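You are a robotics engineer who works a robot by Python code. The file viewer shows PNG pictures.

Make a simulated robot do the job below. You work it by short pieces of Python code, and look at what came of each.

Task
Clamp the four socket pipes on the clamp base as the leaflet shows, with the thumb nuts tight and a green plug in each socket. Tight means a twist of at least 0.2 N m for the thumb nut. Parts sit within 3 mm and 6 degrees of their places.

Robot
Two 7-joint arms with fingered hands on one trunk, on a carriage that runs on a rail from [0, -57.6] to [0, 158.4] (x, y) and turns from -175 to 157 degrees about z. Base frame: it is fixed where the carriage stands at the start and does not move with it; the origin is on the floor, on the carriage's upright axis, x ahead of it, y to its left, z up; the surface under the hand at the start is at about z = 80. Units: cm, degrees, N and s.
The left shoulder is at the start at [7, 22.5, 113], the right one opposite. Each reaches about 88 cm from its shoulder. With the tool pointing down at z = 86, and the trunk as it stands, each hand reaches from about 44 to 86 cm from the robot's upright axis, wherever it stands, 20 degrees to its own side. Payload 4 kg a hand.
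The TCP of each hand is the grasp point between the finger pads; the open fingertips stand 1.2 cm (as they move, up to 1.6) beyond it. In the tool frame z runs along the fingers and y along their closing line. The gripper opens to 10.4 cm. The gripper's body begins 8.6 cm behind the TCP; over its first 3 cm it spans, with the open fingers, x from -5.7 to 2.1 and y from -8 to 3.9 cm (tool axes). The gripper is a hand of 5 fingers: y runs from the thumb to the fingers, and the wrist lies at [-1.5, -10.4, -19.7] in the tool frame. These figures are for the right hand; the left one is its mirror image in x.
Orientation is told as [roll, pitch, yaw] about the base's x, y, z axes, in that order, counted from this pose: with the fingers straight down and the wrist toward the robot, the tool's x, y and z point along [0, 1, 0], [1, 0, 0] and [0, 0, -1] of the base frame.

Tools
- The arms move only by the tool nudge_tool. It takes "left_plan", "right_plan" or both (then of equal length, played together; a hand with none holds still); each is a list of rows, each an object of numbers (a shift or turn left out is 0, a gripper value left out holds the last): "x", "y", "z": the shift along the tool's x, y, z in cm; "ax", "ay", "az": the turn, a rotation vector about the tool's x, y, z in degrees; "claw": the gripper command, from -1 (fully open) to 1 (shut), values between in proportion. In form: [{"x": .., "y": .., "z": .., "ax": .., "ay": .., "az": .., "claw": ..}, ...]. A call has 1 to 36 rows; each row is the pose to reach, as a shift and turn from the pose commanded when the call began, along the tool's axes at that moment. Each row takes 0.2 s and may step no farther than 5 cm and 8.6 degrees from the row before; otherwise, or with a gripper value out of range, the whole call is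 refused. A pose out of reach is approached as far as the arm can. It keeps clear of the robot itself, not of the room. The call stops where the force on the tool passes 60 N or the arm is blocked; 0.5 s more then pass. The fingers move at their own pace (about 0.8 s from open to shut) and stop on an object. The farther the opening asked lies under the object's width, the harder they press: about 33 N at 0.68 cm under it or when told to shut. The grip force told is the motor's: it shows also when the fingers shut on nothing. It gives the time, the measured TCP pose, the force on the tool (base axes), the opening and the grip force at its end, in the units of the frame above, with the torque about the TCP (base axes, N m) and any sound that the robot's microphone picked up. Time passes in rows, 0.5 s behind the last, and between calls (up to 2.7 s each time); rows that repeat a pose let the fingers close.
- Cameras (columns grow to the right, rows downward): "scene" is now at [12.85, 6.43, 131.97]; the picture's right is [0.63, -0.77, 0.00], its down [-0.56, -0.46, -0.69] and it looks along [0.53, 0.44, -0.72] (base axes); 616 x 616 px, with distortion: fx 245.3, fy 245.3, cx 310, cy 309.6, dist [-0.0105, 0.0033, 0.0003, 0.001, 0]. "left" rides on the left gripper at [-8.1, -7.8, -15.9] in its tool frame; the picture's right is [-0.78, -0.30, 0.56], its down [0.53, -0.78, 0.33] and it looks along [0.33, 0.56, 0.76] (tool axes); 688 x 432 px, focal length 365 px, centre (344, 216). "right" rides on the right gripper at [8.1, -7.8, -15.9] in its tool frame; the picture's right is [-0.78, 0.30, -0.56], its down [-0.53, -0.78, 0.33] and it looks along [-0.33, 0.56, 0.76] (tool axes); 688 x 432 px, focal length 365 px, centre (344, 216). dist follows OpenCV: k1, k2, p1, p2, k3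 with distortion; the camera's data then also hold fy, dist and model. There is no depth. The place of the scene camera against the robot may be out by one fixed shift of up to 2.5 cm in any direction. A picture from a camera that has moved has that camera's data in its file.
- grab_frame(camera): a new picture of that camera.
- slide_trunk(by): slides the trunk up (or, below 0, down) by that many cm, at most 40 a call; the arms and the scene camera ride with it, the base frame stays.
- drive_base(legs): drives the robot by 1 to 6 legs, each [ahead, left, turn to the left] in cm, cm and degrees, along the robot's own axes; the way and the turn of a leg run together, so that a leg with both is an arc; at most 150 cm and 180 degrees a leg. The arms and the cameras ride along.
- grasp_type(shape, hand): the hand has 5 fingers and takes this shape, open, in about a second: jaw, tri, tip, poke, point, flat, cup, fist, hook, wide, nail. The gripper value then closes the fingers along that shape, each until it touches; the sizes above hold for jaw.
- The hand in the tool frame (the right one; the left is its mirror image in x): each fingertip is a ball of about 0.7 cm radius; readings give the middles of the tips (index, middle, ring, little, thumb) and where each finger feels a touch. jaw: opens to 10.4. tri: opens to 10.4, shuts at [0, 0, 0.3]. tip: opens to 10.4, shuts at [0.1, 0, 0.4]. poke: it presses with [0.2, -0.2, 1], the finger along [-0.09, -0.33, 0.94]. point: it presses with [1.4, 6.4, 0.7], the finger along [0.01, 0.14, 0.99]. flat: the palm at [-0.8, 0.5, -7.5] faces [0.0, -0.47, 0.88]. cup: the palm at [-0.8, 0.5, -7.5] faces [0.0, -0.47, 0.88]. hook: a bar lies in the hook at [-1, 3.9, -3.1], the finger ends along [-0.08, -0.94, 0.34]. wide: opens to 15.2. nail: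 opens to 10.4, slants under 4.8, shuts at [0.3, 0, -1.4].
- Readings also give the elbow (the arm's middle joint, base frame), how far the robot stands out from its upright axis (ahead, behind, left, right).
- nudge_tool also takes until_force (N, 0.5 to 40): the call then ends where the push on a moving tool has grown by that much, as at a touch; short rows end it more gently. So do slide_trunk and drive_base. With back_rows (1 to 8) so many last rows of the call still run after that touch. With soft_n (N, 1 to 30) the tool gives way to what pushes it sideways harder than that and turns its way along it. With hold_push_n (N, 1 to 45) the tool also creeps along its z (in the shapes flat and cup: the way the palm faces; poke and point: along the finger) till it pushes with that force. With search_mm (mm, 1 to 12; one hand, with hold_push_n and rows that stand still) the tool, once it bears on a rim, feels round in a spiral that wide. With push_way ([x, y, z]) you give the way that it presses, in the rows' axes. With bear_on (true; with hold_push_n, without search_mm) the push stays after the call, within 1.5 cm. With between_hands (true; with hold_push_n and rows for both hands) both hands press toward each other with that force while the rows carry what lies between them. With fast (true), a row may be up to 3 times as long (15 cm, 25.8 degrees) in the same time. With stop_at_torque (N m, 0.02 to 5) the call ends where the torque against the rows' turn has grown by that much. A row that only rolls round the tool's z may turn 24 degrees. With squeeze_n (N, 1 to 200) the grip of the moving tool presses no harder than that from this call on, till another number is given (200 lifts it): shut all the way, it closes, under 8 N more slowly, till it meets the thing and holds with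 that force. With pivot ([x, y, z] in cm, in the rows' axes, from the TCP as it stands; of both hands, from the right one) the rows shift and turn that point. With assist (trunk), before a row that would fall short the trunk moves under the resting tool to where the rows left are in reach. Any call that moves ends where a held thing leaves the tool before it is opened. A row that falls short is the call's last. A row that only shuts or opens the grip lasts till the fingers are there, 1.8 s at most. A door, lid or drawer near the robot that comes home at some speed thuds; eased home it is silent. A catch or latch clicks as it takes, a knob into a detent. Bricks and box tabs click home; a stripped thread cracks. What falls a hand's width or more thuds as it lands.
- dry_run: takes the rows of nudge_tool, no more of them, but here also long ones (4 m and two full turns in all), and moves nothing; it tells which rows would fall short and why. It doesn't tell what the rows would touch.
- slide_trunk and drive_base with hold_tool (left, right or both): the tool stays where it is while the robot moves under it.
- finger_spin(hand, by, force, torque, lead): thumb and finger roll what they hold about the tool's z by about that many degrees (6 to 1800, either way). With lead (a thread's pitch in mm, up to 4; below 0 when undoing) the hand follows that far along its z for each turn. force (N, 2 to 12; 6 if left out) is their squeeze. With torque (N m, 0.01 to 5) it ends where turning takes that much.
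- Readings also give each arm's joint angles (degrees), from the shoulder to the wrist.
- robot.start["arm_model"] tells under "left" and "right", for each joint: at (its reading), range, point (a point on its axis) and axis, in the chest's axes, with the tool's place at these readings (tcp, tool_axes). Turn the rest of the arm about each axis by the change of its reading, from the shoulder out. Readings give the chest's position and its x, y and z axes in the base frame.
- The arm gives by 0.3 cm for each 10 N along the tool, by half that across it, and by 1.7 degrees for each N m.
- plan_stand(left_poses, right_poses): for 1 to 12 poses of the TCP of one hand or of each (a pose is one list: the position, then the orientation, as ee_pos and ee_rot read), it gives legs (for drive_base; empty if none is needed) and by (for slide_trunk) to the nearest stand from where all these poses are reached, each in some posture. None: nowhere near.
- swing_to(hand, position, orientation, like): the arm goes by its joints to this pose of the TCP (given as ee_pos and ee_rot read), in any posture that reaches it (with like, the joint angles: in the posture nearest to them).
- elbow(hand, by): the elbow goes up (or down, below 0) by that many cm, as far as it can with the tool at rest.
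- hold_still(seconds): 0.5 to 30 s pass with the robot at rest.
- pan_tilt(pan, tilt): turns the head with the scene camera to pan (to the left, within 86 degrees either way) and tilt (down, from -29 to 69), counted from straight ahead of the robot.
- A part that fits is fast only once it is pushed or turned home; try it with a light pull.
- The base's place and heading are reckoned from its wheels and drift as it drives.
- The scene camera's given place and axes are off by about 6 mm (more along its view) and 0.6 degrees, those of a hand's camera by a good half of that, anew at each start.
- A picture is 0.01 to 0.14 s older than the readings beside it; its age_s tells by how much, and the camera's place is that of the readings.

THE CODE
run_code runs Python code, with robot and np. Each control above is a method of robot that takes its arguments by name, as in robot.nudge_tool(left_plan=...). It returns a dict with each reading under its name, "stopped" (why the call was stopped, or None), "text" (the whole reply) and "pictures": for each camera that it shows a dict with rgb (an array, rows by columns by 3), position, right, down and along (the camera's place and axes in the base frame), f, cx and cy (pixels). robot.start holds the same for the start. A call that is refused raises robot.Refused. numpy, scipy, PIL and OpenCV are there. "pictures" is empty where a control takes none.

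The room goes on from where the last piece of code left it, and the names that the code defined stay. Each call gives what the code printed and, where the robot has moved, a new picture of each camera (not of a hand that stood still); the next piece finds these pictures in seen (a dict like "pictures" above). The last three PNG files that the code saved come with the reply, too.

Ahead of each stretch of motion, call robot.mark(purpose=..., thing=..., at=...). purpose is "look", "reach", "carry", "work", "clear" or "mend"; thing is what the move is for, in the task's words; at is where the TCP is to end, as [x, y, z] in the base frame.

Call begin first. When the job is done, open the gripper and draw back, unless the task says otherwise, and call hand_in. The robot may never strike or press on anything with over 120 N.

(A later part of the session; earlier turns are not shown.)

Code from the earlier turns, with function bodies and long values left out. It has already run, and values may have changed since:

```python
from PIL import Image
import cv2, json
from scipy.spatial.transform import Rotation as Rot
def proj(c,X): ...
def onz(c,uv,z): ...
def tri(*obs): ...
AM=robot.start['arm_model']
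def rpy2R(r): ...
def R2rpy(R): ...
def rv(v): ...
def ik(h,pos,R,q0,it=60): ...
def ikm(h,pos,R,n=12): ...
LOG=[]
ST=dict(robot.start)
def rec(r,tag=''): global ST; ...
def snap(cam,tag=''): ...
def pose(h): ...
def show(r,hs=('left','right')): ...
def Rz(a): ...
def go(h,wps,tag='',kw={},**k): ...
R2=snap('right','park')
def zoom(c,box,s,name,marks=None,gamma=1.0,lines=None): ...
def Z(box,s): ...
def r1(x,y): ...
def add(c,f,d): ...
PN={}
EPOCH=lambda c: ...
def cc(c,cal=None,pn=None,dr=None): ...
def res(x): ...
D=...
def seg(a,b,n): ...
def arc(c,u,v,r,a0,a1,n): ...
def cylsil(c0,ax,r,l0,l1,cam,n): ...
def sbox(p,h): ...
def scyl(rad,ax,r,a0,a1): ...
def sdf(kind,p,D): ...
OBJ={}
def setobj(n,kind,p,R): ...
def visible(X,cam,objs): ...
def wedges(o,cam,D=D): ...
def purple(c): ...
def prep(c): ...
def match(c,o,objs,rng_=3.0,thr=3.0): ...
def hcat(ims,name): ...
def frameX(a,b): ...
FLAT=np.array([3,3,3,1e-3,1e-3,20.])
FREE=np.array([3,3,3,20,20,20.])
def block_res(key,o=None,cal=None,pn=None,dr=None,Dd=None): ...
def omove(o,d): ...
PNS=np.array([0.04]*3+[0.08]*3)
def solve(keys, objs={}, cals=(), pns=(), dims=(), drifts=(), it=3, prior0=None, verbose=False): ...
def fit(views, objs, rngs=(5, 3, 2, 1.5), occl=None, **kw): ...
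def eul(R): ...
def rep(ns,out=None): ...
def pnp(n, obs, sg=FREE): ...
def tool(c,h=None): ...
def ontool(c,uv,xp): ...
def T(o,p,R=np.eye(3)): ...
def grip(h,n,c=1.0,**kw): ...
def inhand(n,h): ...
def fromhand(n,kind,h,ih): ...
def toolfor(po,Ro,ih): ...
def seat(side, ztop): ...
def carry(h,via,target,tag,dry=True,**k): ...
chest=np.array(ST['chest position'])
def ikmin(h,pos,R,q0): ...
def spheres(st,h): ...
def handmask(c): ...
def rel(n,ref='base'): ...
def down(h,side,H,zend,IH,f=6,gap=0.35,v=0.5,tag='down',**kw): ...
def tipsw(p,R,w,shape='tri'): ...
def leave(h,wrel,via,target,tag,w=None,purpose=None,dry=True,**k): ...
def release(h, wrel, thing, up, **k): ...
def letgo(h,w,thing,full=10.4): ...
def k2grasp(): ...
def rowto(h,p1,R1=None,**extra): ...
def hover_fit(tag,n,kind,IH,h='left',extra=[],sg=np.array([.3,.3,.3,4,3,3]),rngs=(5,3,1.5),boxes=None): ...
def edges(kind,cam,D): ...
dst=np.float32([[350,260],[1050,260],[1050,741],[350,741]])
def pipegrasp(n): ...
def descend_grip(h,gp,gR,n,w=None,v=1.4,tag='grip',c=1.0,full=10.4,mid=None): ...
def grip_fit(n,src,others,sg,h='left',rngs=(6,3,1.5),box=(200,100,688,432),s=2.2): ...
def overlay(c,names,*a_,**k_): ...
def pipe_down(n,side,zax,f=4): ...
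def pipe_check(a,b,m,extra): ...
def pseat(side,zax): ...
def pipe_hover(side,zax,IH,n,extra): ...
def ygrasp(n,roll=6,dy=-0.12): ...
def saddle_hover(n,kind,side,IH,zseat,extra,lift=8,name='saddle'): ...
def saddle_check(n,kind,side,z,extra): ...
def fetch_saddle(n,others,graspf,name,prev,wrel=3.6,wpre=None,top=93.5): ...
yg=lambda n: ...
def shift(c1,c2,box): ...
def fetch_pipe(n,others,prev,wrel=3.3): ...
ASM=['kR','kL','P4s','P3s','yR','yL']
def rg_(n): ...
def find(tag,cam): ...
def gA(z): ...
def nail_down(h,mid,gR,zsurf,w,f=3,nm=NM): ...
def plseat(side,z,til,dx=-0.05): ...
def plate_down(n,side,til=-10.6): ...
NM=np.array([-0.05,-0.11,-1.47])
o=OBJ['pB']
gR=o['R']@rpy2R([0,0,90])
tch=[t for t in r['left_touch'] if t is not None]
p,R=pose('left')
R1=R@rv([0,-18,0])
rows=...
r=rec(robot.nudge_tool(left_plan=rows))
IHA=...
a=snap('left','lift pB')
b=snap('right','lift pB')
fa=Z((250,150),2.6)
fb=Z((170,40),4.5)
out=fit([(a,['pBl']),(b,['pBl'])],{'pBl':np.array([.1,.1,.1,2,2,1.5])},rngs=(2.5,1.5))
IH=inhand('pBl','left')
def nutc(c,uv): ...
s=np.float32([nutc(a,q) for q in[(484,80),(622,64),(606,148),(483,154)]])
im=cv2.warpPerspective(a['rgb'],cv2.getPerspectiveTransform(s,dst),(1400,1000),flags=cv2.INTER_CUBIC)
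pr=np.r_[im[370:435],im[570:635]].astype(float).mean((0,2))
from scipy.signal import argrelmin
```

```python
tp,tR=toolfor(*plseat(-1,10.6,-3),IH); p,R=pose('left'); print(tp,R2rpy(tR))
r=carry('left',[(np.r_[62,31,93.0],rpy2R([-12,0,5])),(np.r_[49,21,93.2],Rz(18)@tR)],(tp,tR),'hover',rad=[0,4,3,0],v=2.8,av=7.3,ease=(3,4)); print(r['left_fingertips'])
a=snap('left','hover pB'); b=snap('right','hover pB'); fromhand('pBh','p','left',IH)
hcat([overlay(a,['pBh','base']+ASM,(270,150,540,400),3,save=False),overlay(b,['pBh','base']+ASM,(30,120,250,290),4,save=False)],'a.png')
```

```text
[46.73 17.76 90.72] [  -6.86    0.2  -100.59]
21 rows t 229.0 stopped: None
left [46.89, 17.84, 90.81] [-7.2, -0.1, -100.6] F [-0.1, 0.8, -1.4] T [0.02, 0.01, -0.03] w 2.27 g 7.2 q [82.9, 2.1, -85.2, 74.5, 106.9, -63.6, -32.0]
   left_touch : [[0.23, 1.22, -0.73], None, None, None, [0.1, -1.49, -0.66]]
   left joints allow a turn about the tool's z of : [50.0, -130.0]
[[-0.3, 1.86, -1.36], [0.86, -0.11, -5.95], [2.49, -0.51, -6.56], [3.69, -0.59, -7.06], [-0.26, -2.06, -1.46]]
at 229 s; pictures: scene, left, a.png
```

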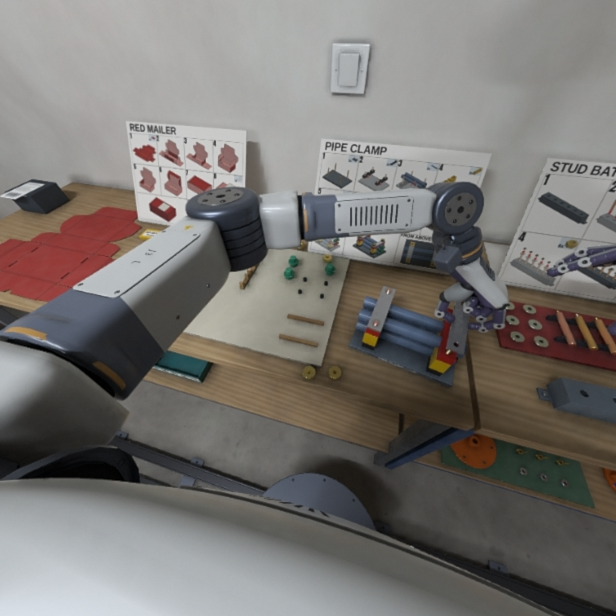

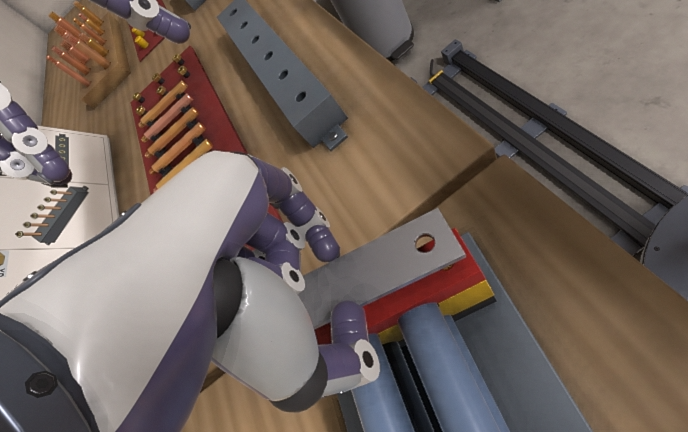

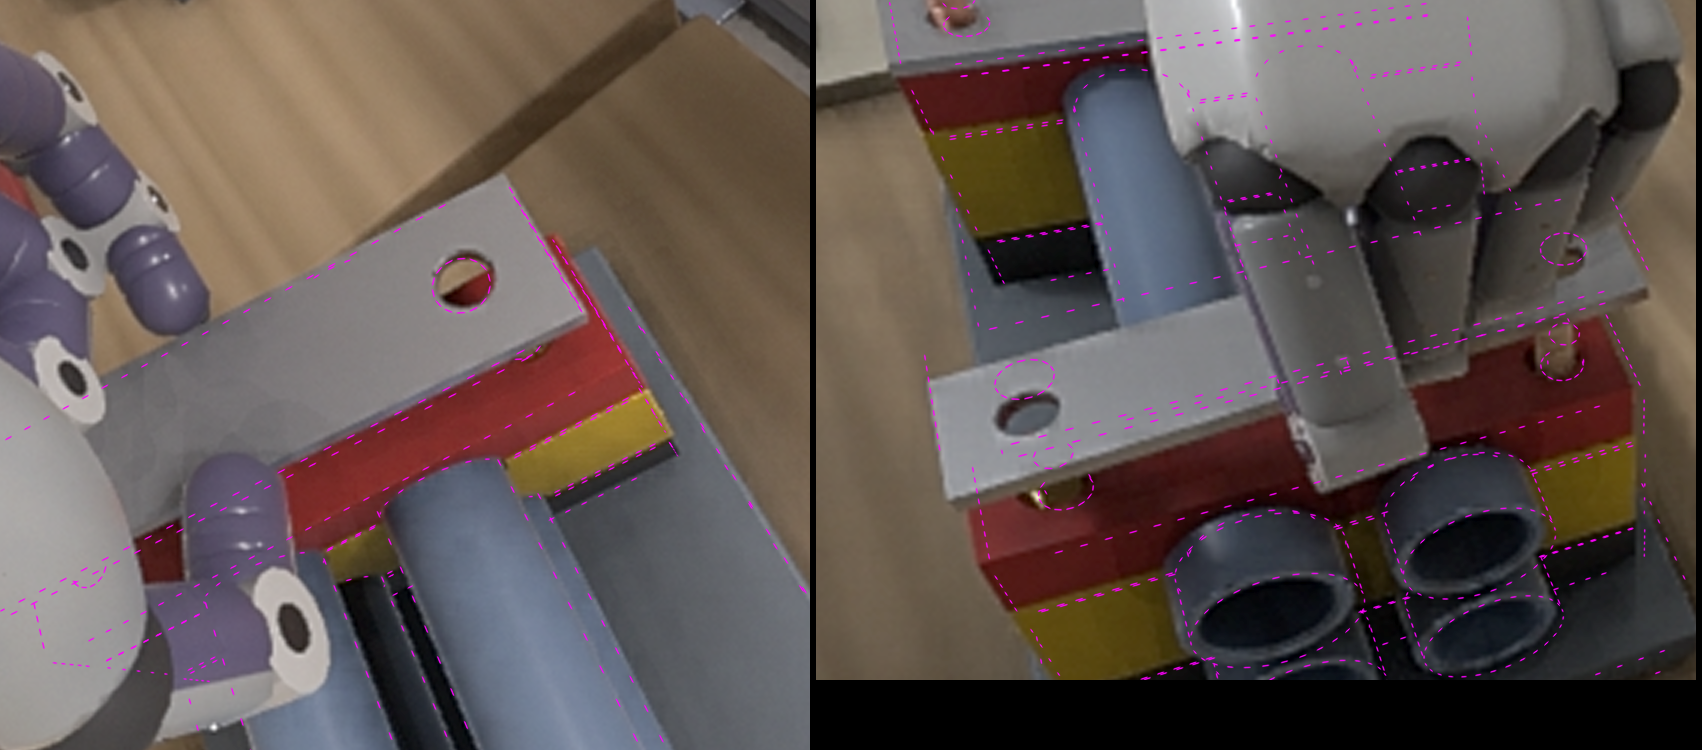

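```python
print(b['st']['right_ee_pos'],b['st']['right_ee_rot'],b['position'],R2['position'],b['st']['chest position'],b['st']['robot x, y, heading'],b['st']['chest axes'])
for nm,box in[('base corner F',(80,315,115,345)),('leaflet',(400,20,500,130))]: print(nm,shift(R2,b,box))
PNS0=PNS.copy(); PNS=PNS0*3
out=fit([(a,['base']+ASM),(b,['base']+ASM)],{},pns=[a['id'],b['id']],rngs=(6,4,2.5,1.5),occl=['pBh']); print(PN[a['id']],PN[b['id']],out[1:])
fa=Z((270,150),3); fb=Z((30,120),4)
print(pnp('pBh',[(a,[-4.81,0,0],fa(464,279)),(a,[-6.21,-1.4,0],fa(502,174)),(a,[-6.21,1.4,0],fa(586,313)),(b,[-4.81,0,0],fb(1028-816,413)),(b,[-6.21,-1.4,0],fb(947-816,497)),(b,[-6.21,1.4,0],fb(927-816,379)),(b,[6.21,-1.4,0],fb(1646-816,283))],np.array([.5,.5,.5,5,5,5])))
print(rel('pBh'))
out=fit([(a,['pBh','base']+ASM),(b,['pBh','base']+ASM)],{'pBh':np.array([.1,.1,.1,2,2,1.5])},pns=[a['id'],b['id']],rngs=(2.5,1.5)); rep(['pBh'],out); print(rel('pBh'),PN[a['id']],PN[b['id']])
PNS=PNS0
hcat([overlay(a,['pBh','base']+ASM,(270,150,540,400),3,save=False),overlay(b,['pBh','base']+ASM,(30,120,250,290),4,save=False)],'a.png')
```

```text
[50.92, 1.88, 99.11] [24.3, -7.9, 33.9] [ 41.83  -2.98 115.62] [ 41.91  -3.06 115.53] [-0.06, 35.2, 112.91] [-0.05, 35.14, 0.3] [[1.0, 0.003, -0.0001], [-0.003, 1.0, 0.0], [0.0001, 0.0, 1.0]]
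base corner F [-0.19  0.11]
leaflet [0.06 0.09]
[-0.06 -0.04 -0.1   0.06 -0.34  0.01] [ 0.09 -0.07 -0.11 -0.08 -0.01 -0.16] (786, 0.24592892013707457)
[-0.27  0.28  0.07 -0.04 -0.04 -0.03 -0.33 -0.44 -0.    0.24 -0.05  0.3   0.04  0.05]
(array([ 0.1 , -7.21, 10.27]), array([-0.87, -5.98,  0.47]))
pBh [46.9  17.76 91.67] [ -0.47  -6.17 -10.15] [0.01 0.02 0.04 0.65 0.51 0.29]
n 907 median 0.26
(array([ 0.07, -7.26, 10.25]), array([-0.47, -6.17,  0.15])) [-0.05 -0.08 -0.12  0.13 -0.33  0.02] [ 0.08 -0.06 -0.1  -0.11 -0.02 -0.16]
at 229 s; pictures: a.png
```

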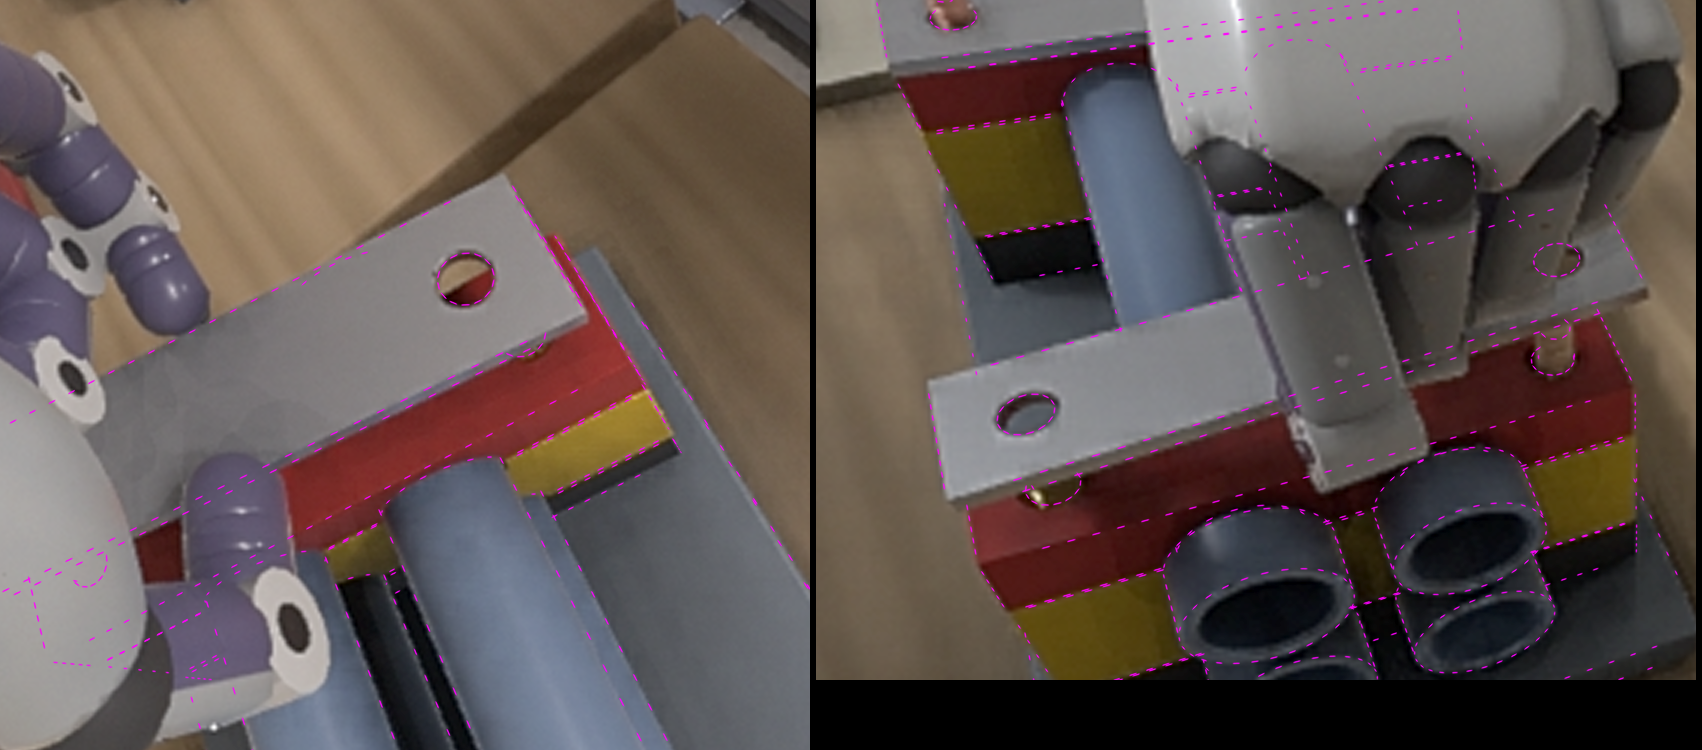

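```python
import inspect
print(D)
print(ASM)
print(rel('pBh'))
```

```text
{'SL': np.float64(12.419268361659267), 'SW': np.float64(2.7868783459485025), 'Hk': np.float64(1.7095099600851682), 'Hy': np.float64(3.5352674234192834), 'Hr': np.float64(1.7036501096950012), 'HS': np.float64(9.627308575255505), 'HR': np.float64(0.45013307667330166), 'GS': np.float64(2.0128253316468556), 'GR': np.float64(1.267868931041136), 'Hp': np.float64(0.36486431359985033), 'BL': np.float64(21.959568080989495), 'BW': np.float64(14.004061232092221), 'BT': np.float64(1.0667133907493749), 'SS': np.float64(14.007736162145829), 'SH': np.float64(8.342709443148035), 'SR': np.float64(0.3812858961439205), 'PL': np.float64(21.252713921639284), 'PR': np.float64(1.260812848773482), 'KR': np.float64(1.5863409355943336), 'KL': np.float64(1.5482149725787278), 'NR': 1.35, 'NH': 0.9, 'UR': 0.75, 'UH': 0.6, 'gR': 1.25, 'gH': 1.3, 'fR': 1.6, 'fH': 0.4, 'kR': 0.95, 'kH': 1.35}
['kR', 'kL', 'P4s', 'P3s', 'yR', 'yL', 'P2s', 'P1s', 'rR', 'rL', 'pL']
(array([ 0.07, -7.26, 10.25]), array([-0.47, -6.17,  0.15]))
at 229 s; pictures: none, as the robot has not moved
```

```python
robot.mark(purpose='carry',thing='steel plate',at=[46.9,17.9,88.3])
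a,b=plate_down('pBh',-1,til=-6.0)
```

```text
t 232.0 stopped: None
left [46.89, 17.88, 88.23] [-7.3, 0.3, -100.6] F [0.2, -0.5, 0.3] T [0.03, 0.02, 0.04] w 2.27 g 6.6 q [80.5, 2.2, -86.2, 74.1, 105.2, -62.5, -33.0]
   left_touch : [[0.24, 1.31, -0.71], None, None, None, [0.06, -1.52, -0.7]]
   left joints allow a turn about the tool's z of : [50.0, -130.0]
plate top now about 7.67128714955445
at 232 s; pictures: scene, left, a.png
```

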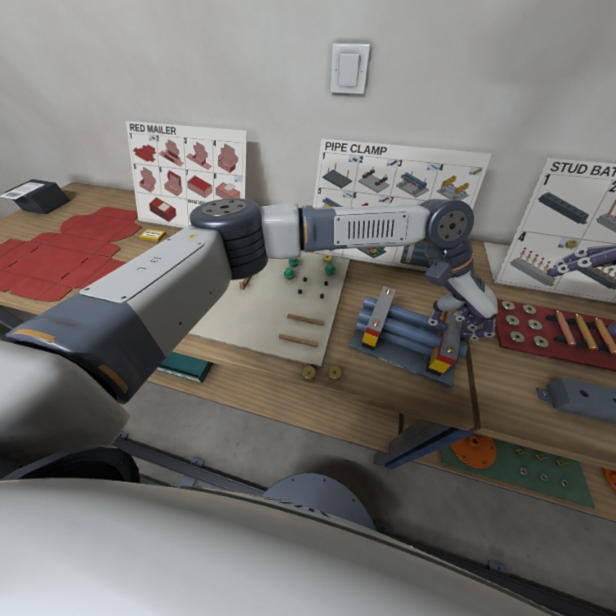

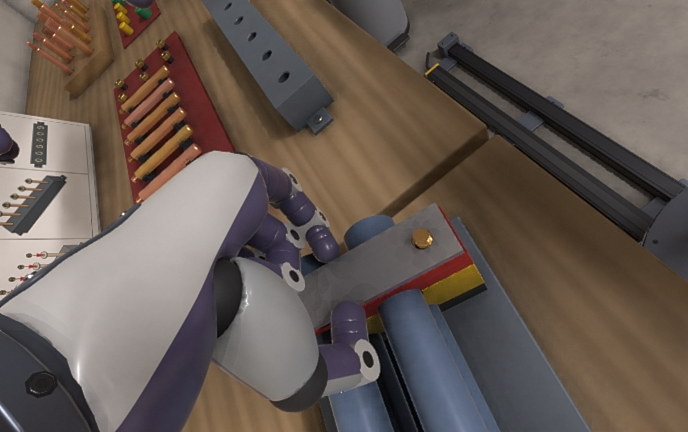

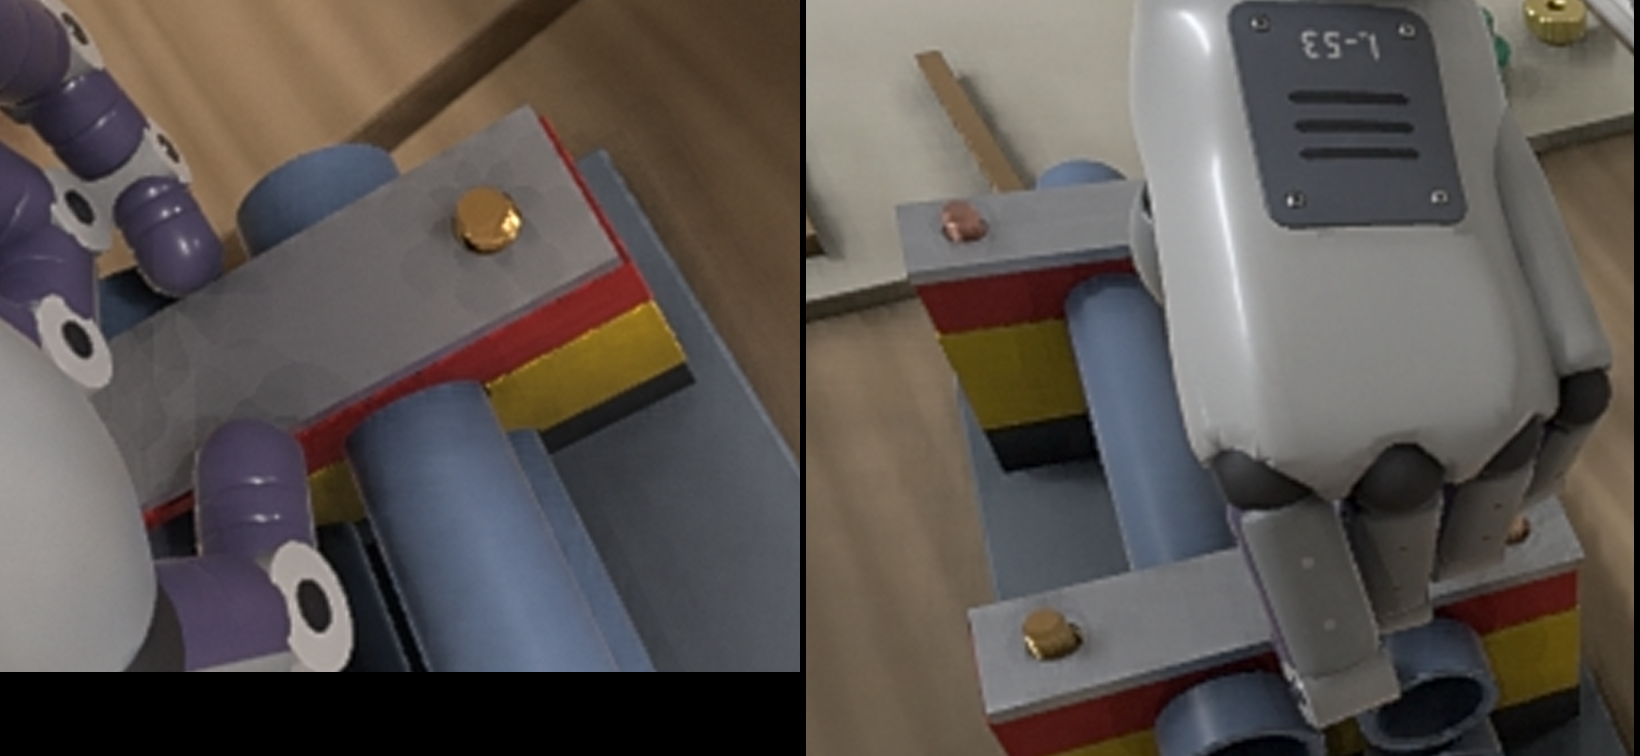

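```python
letgo('left',3.8,'steel plate')
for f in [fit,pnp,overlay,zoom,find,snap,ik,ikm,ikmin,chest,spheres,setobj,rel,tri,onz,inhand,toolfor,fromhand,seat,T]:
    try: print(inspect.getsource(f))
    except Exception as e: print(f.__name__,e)
print([ (l if isinstance(l,str) else (l[0] if isinstance(l,(list,tuple)) else l.get('tag'))) for l in LOG][-60:])
```

```text
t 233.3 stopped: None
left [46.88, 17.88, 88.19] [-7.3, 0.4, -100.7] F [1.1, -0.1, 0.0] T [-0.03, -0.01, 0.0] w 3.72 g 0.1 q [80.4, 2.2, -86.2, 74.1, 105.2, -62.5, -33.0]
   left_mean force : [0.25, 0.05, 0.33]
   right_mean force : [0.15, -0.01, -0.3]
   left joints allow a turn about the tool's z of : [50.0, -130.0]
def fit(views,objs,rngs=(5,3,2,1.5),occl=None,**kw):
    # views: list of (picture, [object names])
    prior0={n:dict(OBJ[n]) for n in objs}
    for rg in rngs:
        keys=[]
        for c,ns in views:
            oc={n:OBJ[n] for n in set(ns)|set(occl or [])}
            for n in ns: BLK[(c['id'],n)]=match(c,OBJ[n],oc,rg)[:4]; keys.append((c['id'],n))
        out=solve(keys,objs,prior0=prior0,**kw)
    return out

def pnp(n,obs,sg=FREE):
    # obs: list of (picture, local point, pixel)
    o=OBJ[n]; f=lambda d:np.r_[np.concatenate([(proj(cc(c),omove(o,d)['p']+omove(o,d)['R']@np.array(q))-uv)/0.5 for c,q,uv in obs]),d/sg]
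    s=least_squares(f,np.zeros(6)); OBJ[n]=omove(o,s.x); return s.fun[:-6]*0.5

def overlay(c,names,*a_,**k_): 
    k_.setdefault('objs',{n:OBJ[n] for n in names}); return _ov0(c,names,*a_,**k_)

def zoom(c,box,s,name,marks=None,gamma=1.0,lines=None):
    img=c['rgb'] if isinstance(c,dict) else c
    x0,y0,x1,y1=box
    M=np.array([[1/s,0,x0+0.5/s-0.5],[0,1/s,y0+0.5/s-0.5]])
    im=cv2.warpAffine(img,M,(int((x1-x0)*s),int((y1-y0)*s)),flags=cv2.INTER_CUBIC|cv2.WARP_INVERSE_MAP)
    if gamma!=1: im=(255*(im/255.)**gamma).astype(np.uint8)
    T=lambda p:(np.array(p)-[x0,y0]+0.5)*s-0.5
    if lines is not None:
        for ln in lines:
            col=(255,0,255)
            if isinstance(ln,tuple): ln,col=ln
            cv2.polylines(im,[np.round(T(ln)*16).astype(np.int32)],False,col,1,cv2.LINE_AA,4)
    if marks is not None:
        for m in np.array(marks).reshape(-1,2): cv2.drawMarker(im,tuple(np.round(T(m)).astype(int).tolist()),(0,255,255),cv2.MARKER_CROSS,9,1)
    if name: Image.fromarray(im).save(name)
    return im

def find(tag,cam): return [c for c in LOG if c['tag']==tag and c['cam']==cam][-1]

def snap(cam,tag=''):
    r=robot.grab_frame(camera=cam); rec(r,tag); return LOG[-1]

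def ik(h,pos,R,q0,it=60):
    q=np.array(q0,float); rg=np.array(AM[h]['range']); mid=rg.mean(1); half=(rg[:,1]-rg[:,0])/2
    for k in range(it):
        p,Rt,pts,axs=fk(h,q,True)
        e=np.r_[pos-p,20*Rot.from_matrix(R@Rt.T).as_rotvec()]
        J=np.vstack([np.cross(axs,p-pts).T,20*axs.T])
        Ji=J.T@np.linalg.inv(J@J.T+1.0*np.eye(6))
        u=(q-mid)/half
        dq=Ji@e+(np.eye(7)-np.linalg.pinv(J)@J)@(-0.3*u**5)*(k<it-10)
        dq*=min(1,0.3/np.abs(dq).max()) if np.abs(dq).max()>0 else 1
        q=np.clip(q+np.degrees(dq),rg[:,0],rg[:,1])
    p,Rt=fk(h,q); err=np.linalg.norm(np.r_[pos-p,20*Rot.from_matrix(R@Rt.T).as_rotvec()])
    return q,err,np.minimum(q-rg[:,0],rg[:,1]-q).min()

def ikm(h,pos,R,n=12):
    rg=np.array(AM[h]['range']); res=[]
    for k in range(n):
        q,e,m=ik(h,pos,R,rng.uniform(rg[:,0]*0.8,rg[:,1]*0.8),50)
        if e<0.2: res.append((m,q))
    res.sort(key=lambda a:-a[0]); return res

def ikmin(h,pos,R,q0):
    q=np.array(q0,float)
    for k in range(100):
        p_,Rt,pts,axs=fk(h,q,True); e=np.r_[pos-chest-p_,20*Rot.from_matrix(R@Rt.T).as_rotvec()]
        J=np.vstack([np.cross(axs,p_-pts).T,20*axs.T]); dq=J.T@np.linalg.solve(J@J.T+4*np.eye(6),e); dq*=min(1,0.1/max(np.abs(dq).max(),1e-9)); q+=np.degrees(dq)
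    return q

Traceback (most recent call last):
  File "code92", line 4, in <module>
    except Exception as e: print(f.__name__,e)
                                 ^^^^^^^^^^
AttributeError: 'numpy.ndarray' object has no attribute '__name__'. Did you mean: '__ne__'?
at 233 s; pictures: scene, left
```

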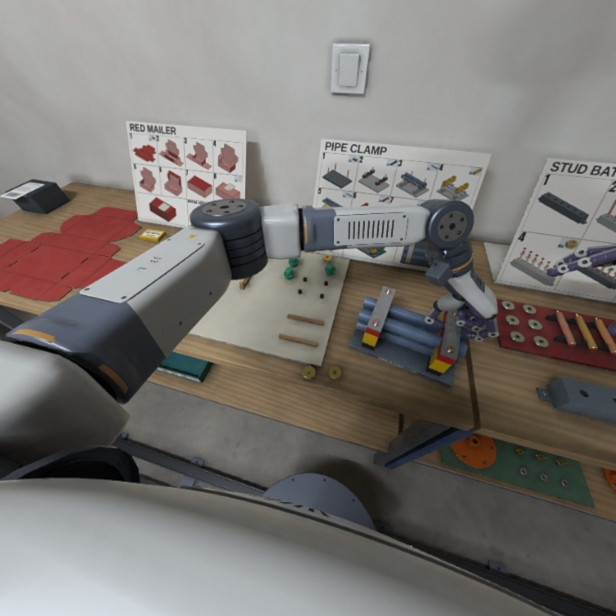

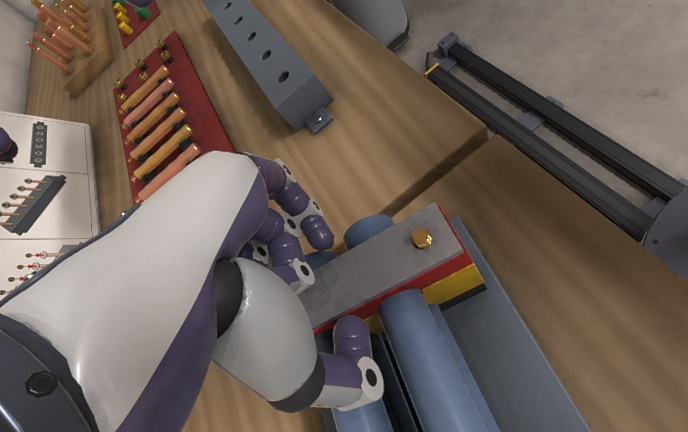

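```python
OBJ['pR']=dict(OBJ['pL']); p_,R_=plseat(-1,7.65,0,0); OBJ['pR'].update(p=p_,R=R_); ASM.append('pR')
NUT={'n1':np.array([34.6,43.5,81.3]),'n2':np.array([36.0,38.7,81.3]),'n3':np.array([70.1,48.3,82.2]),'n4':np.array([75,57.6,81.5])}
def views_of(X,cams=('left','right'),m=12):
    out=[]
    for c in LOG:
        if c['cam'] not in cams: continue
        k=cc(c); d=(X-k['position'])@k['along']
        if d<3: continue
        uv=proj(k,X); Hh,Ww=c['rgb'].shape[:2]
        if m<uv[0]<Ww-m and m<uv[1]<Hh-m:
            prep(c)
            if c['mask'][int(uv[1]),int(uv[0])]==0: out.append((d,c['id'],uv))
    out.sort(key=lambda a:a[0]); return out
def sheet(X,ids,name,rad=2.8,px=260,cols=6,names=None):
    ims=[]
    for i in ids:
        c=LOG[i]; k=cc(c); uv=proj(k,X); d=(X-k['position'])@k['along']; r_=int(np.ceil(rad*c['f']/d)); b=(int(uv[0])-r_,int(uv[1])-r_,int(uv[0])+r_,int(uv[1])+r_)
        im=zoom(c,b,px/(2*r_),None,gamma=0.8) if names is None else overlay(c,names,b,px/(2*r_),save=False)
        im=cv2.resize(im,(px,px)); cv2.putText(im,'%d %s %d,%d x%.1f'%(i,c['cam'][0],b[0],b[1],px/(2*r_)),(3,14),0,0.45,(255,255,0),1); ims.append(im)
    while len(ims)%cols: ims.append(np.zeros((px,px,3),np.uint8))
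    Image.fromarray(np.vstack([np.hstack(ims[j:j+cols]) for j in range(0,len(ims),cols)])).save(name)
def thin(v,n=12):
    out=[]
    for d,i,uv in v:
        if all(np.linalg.norm(np.array(LOG[i]['position'])-LOG[j]['position'])>3 for j in out): out.append(i)
    return out[:n]
for n,nm in zip(['n1','n3','n4'],['a.png','b.png','c.png']):
    ids=thin(views_of(NUT[n])); print(n,ids); 
    if ids: sheet(NUT[n],ids,nm)
```

```text
n1 [66, 81, 91, 71, 94, 79, 11, 2]
n3 [4, 10, 54, 2]
n4 [24, 22, 31, 29, 50, 103, 4, 11, 3, 54]
at 233 s; pictures: a.png, b.png, c.png
```

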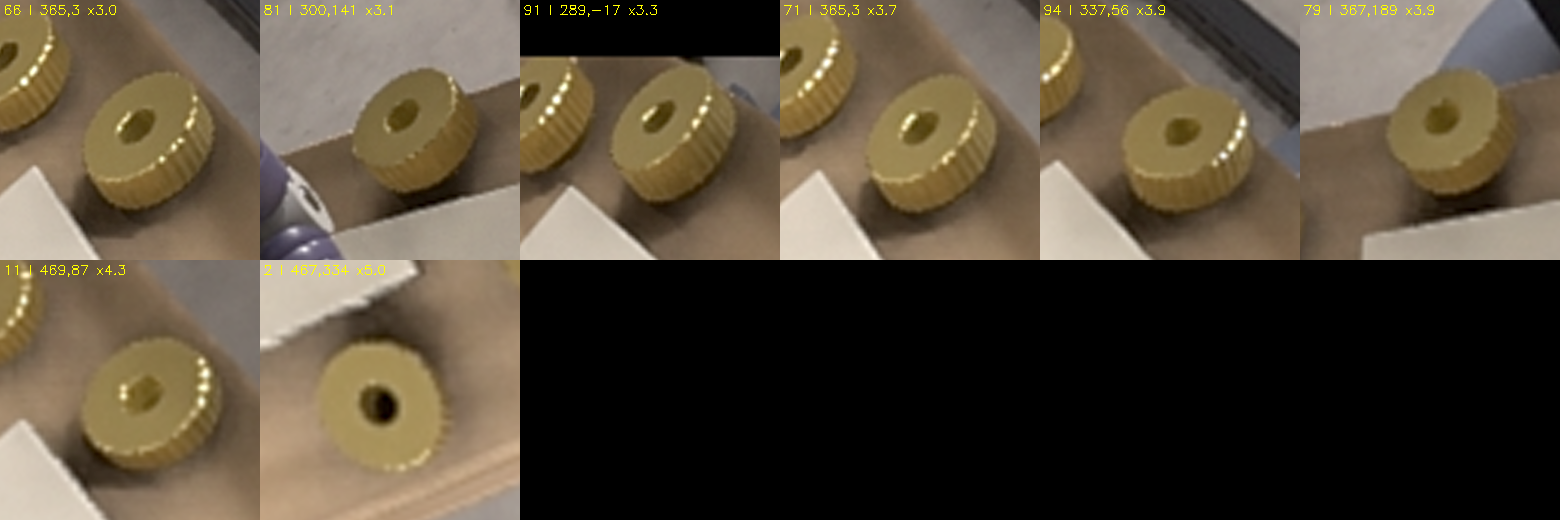

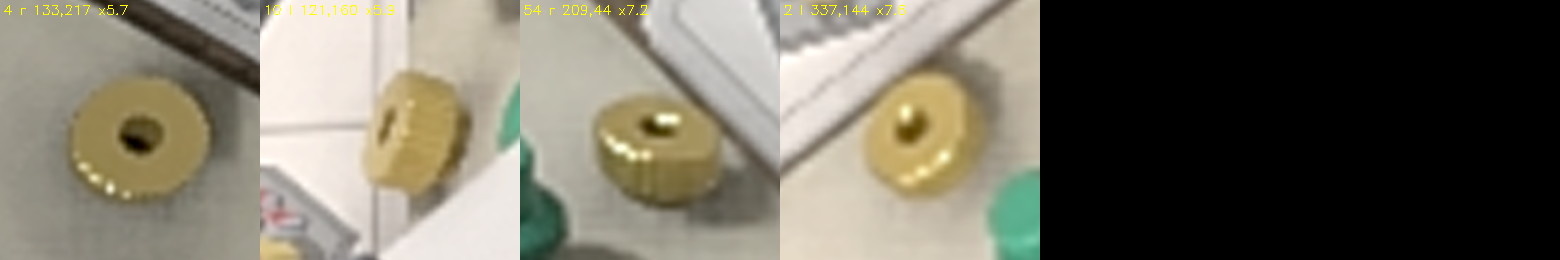

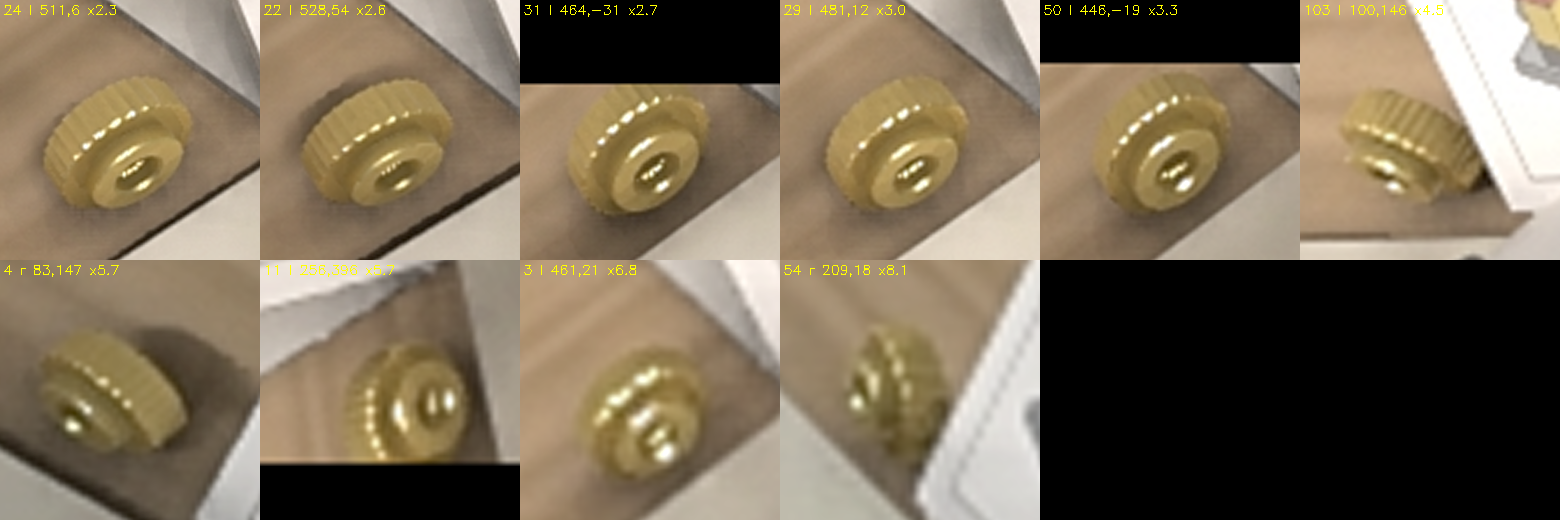

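```python
print(FLAT,FREE,PNS)
def px(b,s,u,v): return np.array([b[0]+(u+0.5)/s-0.5,b[1]+(v+0.5)/s-0.5])
```

```text
[ 3.  3.  3.  0.  0. 20.] [ 3.  3.  3. 20. 20. 20.] [0.04 0.04 0.04 0.08 0.08 0.08]
at 233 s; pictures: none, as the robot has not moved
```

```python
X,e=tri((cc(LOG[66]),px((365,3),3.0,137,125)),(cc(LOG[81]),px((300,141),3.1,141,114)),(cc(LOG[94]),px((337,56),3.9,142,130)),(cc(LOG[79]),px((367,189),3.9,141,116)),(cc(LOG[2]),px((467,334),5.0,119,145))); print(X,e)
setobj('n1','nut',X,np.eye(3))
X2=onz(cc(LOG[66]),px((365,3),3.0,6,57),X[2]); print(X2); setobj('n2','nut',X2,np.eye(3))
X3,e=tri((cc(LOG[4]),px((133,217),5.7,142,134)),(cc(LOG[10]),px((121,180),6.3,126,130)),(cc(LOG[54]),px((209,44),7.2,140,124)),(cc(LOG[2]),px((337,144),7.3,131,124))); print(X3,e); setobj('n3','nut',X3,np.eye(3))
X4,e=tri((cc(LOG[24]),px((511,6),2.3,134,174)),(cc(LOG[22]),px((528,54),2.6,135,175)),(cc(LOG[50]),px((446,-19),3.3,137,175)),(cc(LOG[4]),px((83,147),5.7,70,161)),(cc(LOG[3]),px((461,21),6.8,139,184))); print(X4,e)
setobj('n4','nut',X4+[1.5,0,0],rv([0,90,0]))
ROUND=np.array([3,3,3,0.001,0.001,0.001])
v1=[66,81,91,71,94,79,11,2]; v2=thin(views_of(X2)); print(v2)
D['UR']=0.9
print(fit([(LOG[i],['n1']) for i in v1]+[(LOG[i],['n2']) for i in v2],{'n1':ROUND,'n2':ROUND},dims=['NR','NH'],rngs=(4,3,2,1.5)))
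print(OBJ['n1']['p'],OBJ['n2']['p'],D['NR'],D['NH'])
sheet(X4,[24,22,31,29,50,103,4,3],'b.png',names=['n4'])
sheet(X,v1,'a.png',names=['n1'])
```

```text
[34.46 43.86 81.58] [array([0.2, 0.2]), array([-0.2,  0.4]), array([ 0. , -0.4]), array([0. , 0.1]), array([-0.2,  0.3])]
[35.85 38.7  81.58]
[71.01 48.9  81.67] [array([-2.3, -6.6]), array([ 4.4, -8.5]), array([2.4, 2. ]), array([-3.3,  0.7])]
[73.89 58.18 81.52] [array([1.6, 1.5]), array([1.2, 2.3]), array([-1. , -0.6]), array([ 1. , -0.4]), array([-0.3, -0.4])]
[99, 66, 84, 91, 87, 71, 79, 94, 11, 2]
({('o', 'n1'): array([0.01, 0.01, 0.01, 0.  , 0.  , 0.  ]), ('o', 'n2'): array([0.01, 0.01, 0.01, 0.  , 0.  , 0.  ]), ('d', 'NR'): array([0.]), ('d', 'NH'): array([0.01])}, 1296, 0.37093110495324155)
[34.48 43.84 81.56] [35.88 38.74 81.63] 1.333905542296936 0.891222015896613
at 233 s; pictures: b.png, a.png
```

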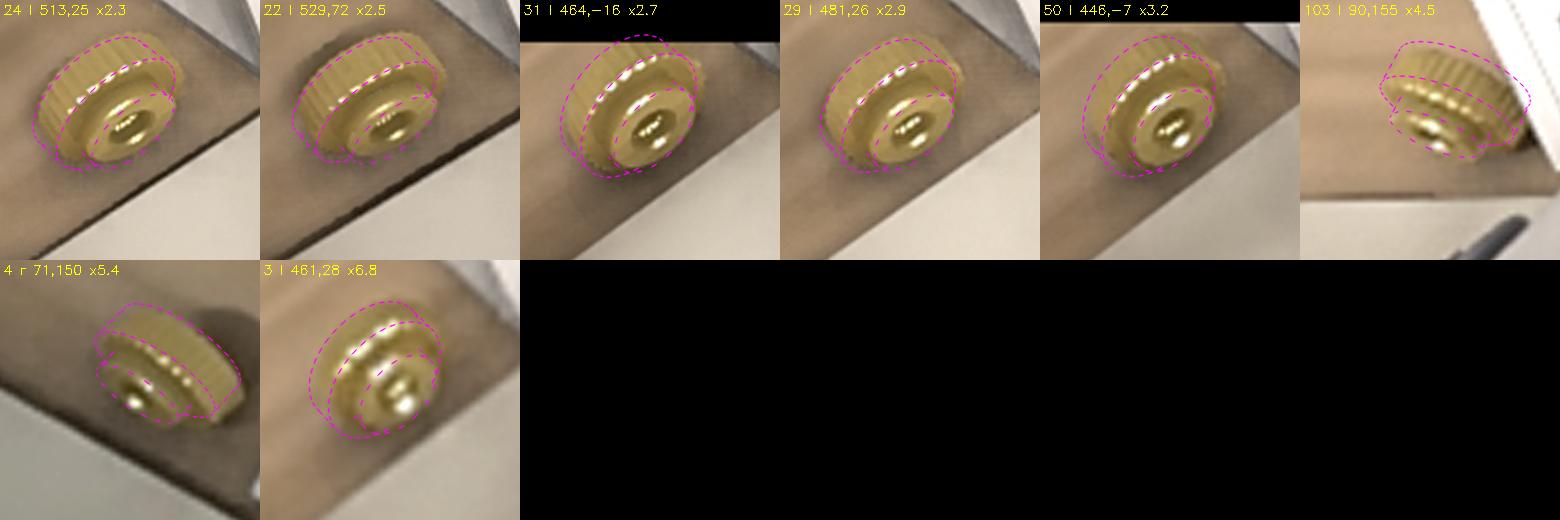

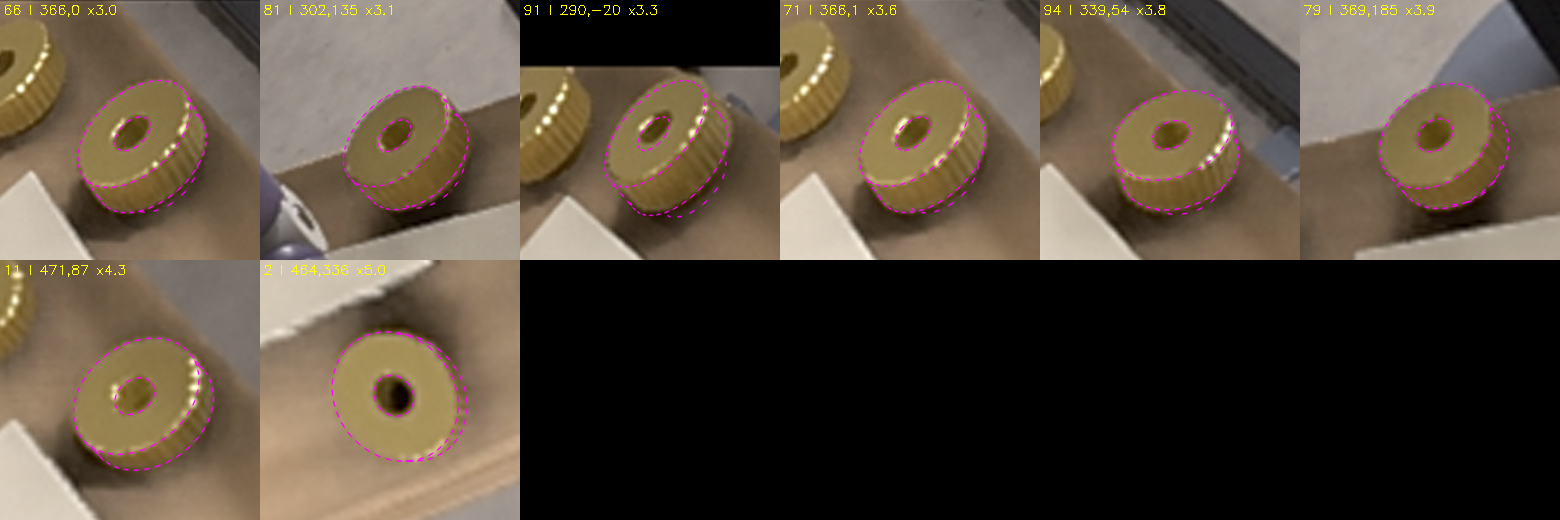

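```python
OBJ['n4']['p']=OBJ['n4']['p']+[-0.05,-0.1,0]; OBJ['n4']['R']=Rz(-5)@OBJ['n4']['R']; D['UH']=0.5
v4=[24,22,31,29,50]
print(fit([(LOG[i],['n4']) for i in v4],{'n4':np.array([1,1,1,3,3,10.])},dims=['UR','UH'],rngs=(5,4,3,2,1.5)))
print(OBJ['n4']['p'],OBJ['n4']['R'][:,2],D['UR'],D['UH'])
sheet(X4,[24,22,31,29,50,103,4,3],'b.png',names=['n4'])
q0=np.array(ST['left_joints'] if 'left_joints' in ST else [80.4, 2.2, -86.2, 74.1, 105.2, -62.5, -33.0])
print([k for k in ST if 'left' in k]); print(AM['left']['range']); print(AM['right']['range'])
for nm in ['n1','n2']:
  for yaw in [-160,-130,-100,-70,-40,-10,20]:
    q,e,m=ik('left',OBJ[nm]['p']-chest,rpy2R([0,0,yaw]),q0); print(nm,yaw,np.round(q),round(e,2),round(m))
```

```text
({('o', 'n4'): array([0.03, 0.01, 0.04, 2.97, 0.63, 0.45]), ('d', 'UR'): array([0.01]), ('d', 'UH'): array([0.01])}, 359, 0.510409938536149)
[75.44 57.9  81.42] [ 0.99 -0.14  0.03] 0.9121524738632925 0.4386998480074578
['left_ee_pos', 'left_ee_rot', 'left_wrist_force', 'left_ft_torque', 'left_width', 'left_grip_force', 'left_shape', 'left_fingertips', 'left_joint angles', 'left_elbow', 'trunk travel left (down, up)', "left joints allow a turn about the tool's z of", 'left_touch', 'left_mean force', 'stopped in row 12 (left hand)', 'stopped in row 8 (left hand)', 'stopped in row 6 (left hand)', 'stopped in row 16 (left hand)', 'stopped in row 15 (left hand)']
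[[-66.0, 170.0], [-23.0, 147.0], [-147.0, 147.0], [2.0, 144.0], [-164.0, 164.0], [-115.0, 115.0], [-172.0, 172.0]]
[[-66.0, 170.0], [-23.0, 147.0], [-147.0, 147.0], [2.0, 144.0], [-164.0, 164.0], [-115.0, 115.0], [-172.0, 172.0]]
n1 -160 [ 70.  36. -88. 109. 109. -85. -89.] 0.0 30
n1 -130 [ 61.  45. -77. 117. 101. -74. -65.] 0.0 27
n1 -100 [ 55.  52. -75. 126.  86. -60. -34.] 0.0 18
n1 -70 [ 53.  56. -77. 136.  57. -55.   9.] 0.0 8
n1 -40 [ 51.  53. -81. 143.  30. -70.  51.] 0.0 1
n1 -10 [ 57.  41. -92. 144.  19. -96.  88.] 0.64 0
n1 20 [  80.   24. -112.  140.   40. -109.  138.] 0.0 4
n2 -160 [ 71.  27. -87. 103. 109. -85. -87.] 0.0 30
n2 -130 [ 62.  35. -78. 111.  99. -74. -61.] 0.0 33
n2 -100 [ 58.  42. -77. 122.  82. -61. -28.] 0.0 22
n2 -70 [ 56.  45. -80. 132.  54. -59.  15.] 0.0 12
n2 -40 [ 56.  41. -85. 138.  30. -75.  56.] 0.0 6
n2 -10 [ 67.  29. -99. 138.  25. -97.  97.] 0.0 6
n2 20 [  85.   13. -113.  132.   47. -105.  142.] 0.0 10
at 233 s; pictures: b.png
```

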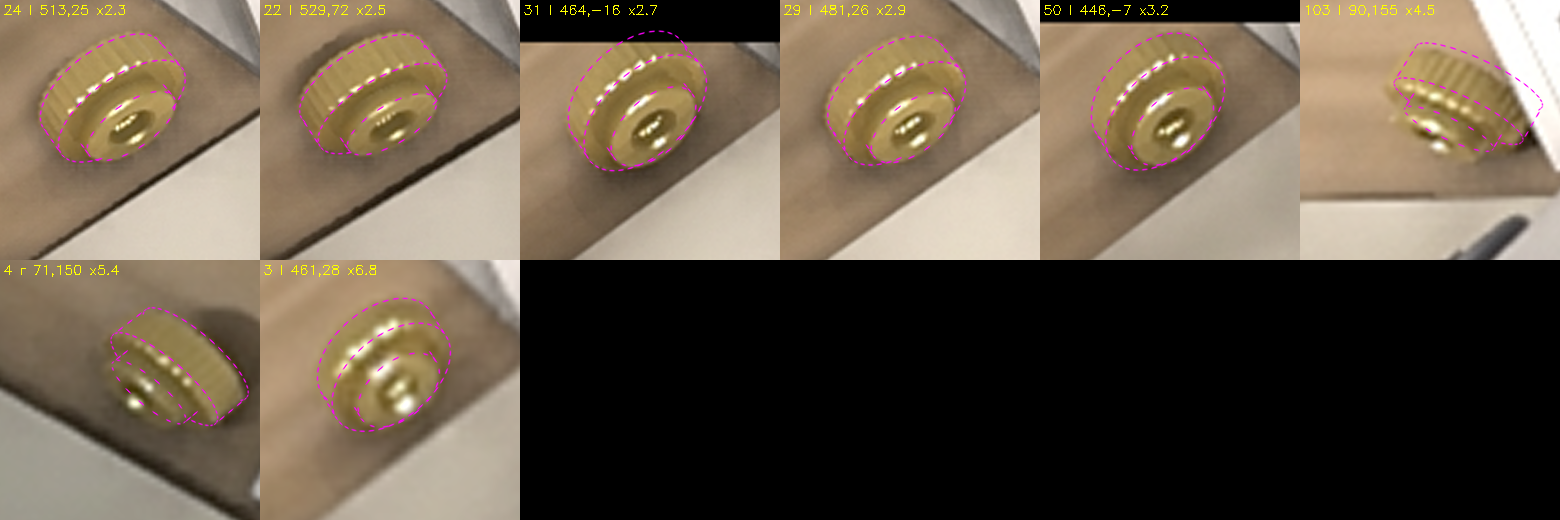

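```python
D['UH']=0.45
seenw=set()
for c in LOG:
    st=c['st']
    if c['cam']=='left' and st.get('left_shape')=='tip':
        key=round(st['left_width'],1)
        if key not in seenw: seenw.add(key); print(c['id'],c['tag'],st['left_width'],np.round(st['left_fingertips'],2).tolist())
# mat corner and leaflet edge
k=cc(LOG[66]); print('mat corner',onz(k,px((366,0),3.0,30,171),81.03), onz(cc(LOG[94]),px((339,54),3.8,15,166),81.03), onz(cc(LOG[79]),px((369,185),3.9,57,249),81.03), onz(cc(LOG[79]),px((369,185),3.9,258,218),81.03))
hcat([zoom(LOG[22],(400,0,688,260),3,None),zoom(LOG[103],(20,80,280,340),3,None)],'a.png')
```

```text
mat corner [36.71 41.73 81.03] [36.71 42.08 81.03] [36.74 41.86 81.03] [36.87 46.48 81.03]
at 233 s; pictures: a.png
```

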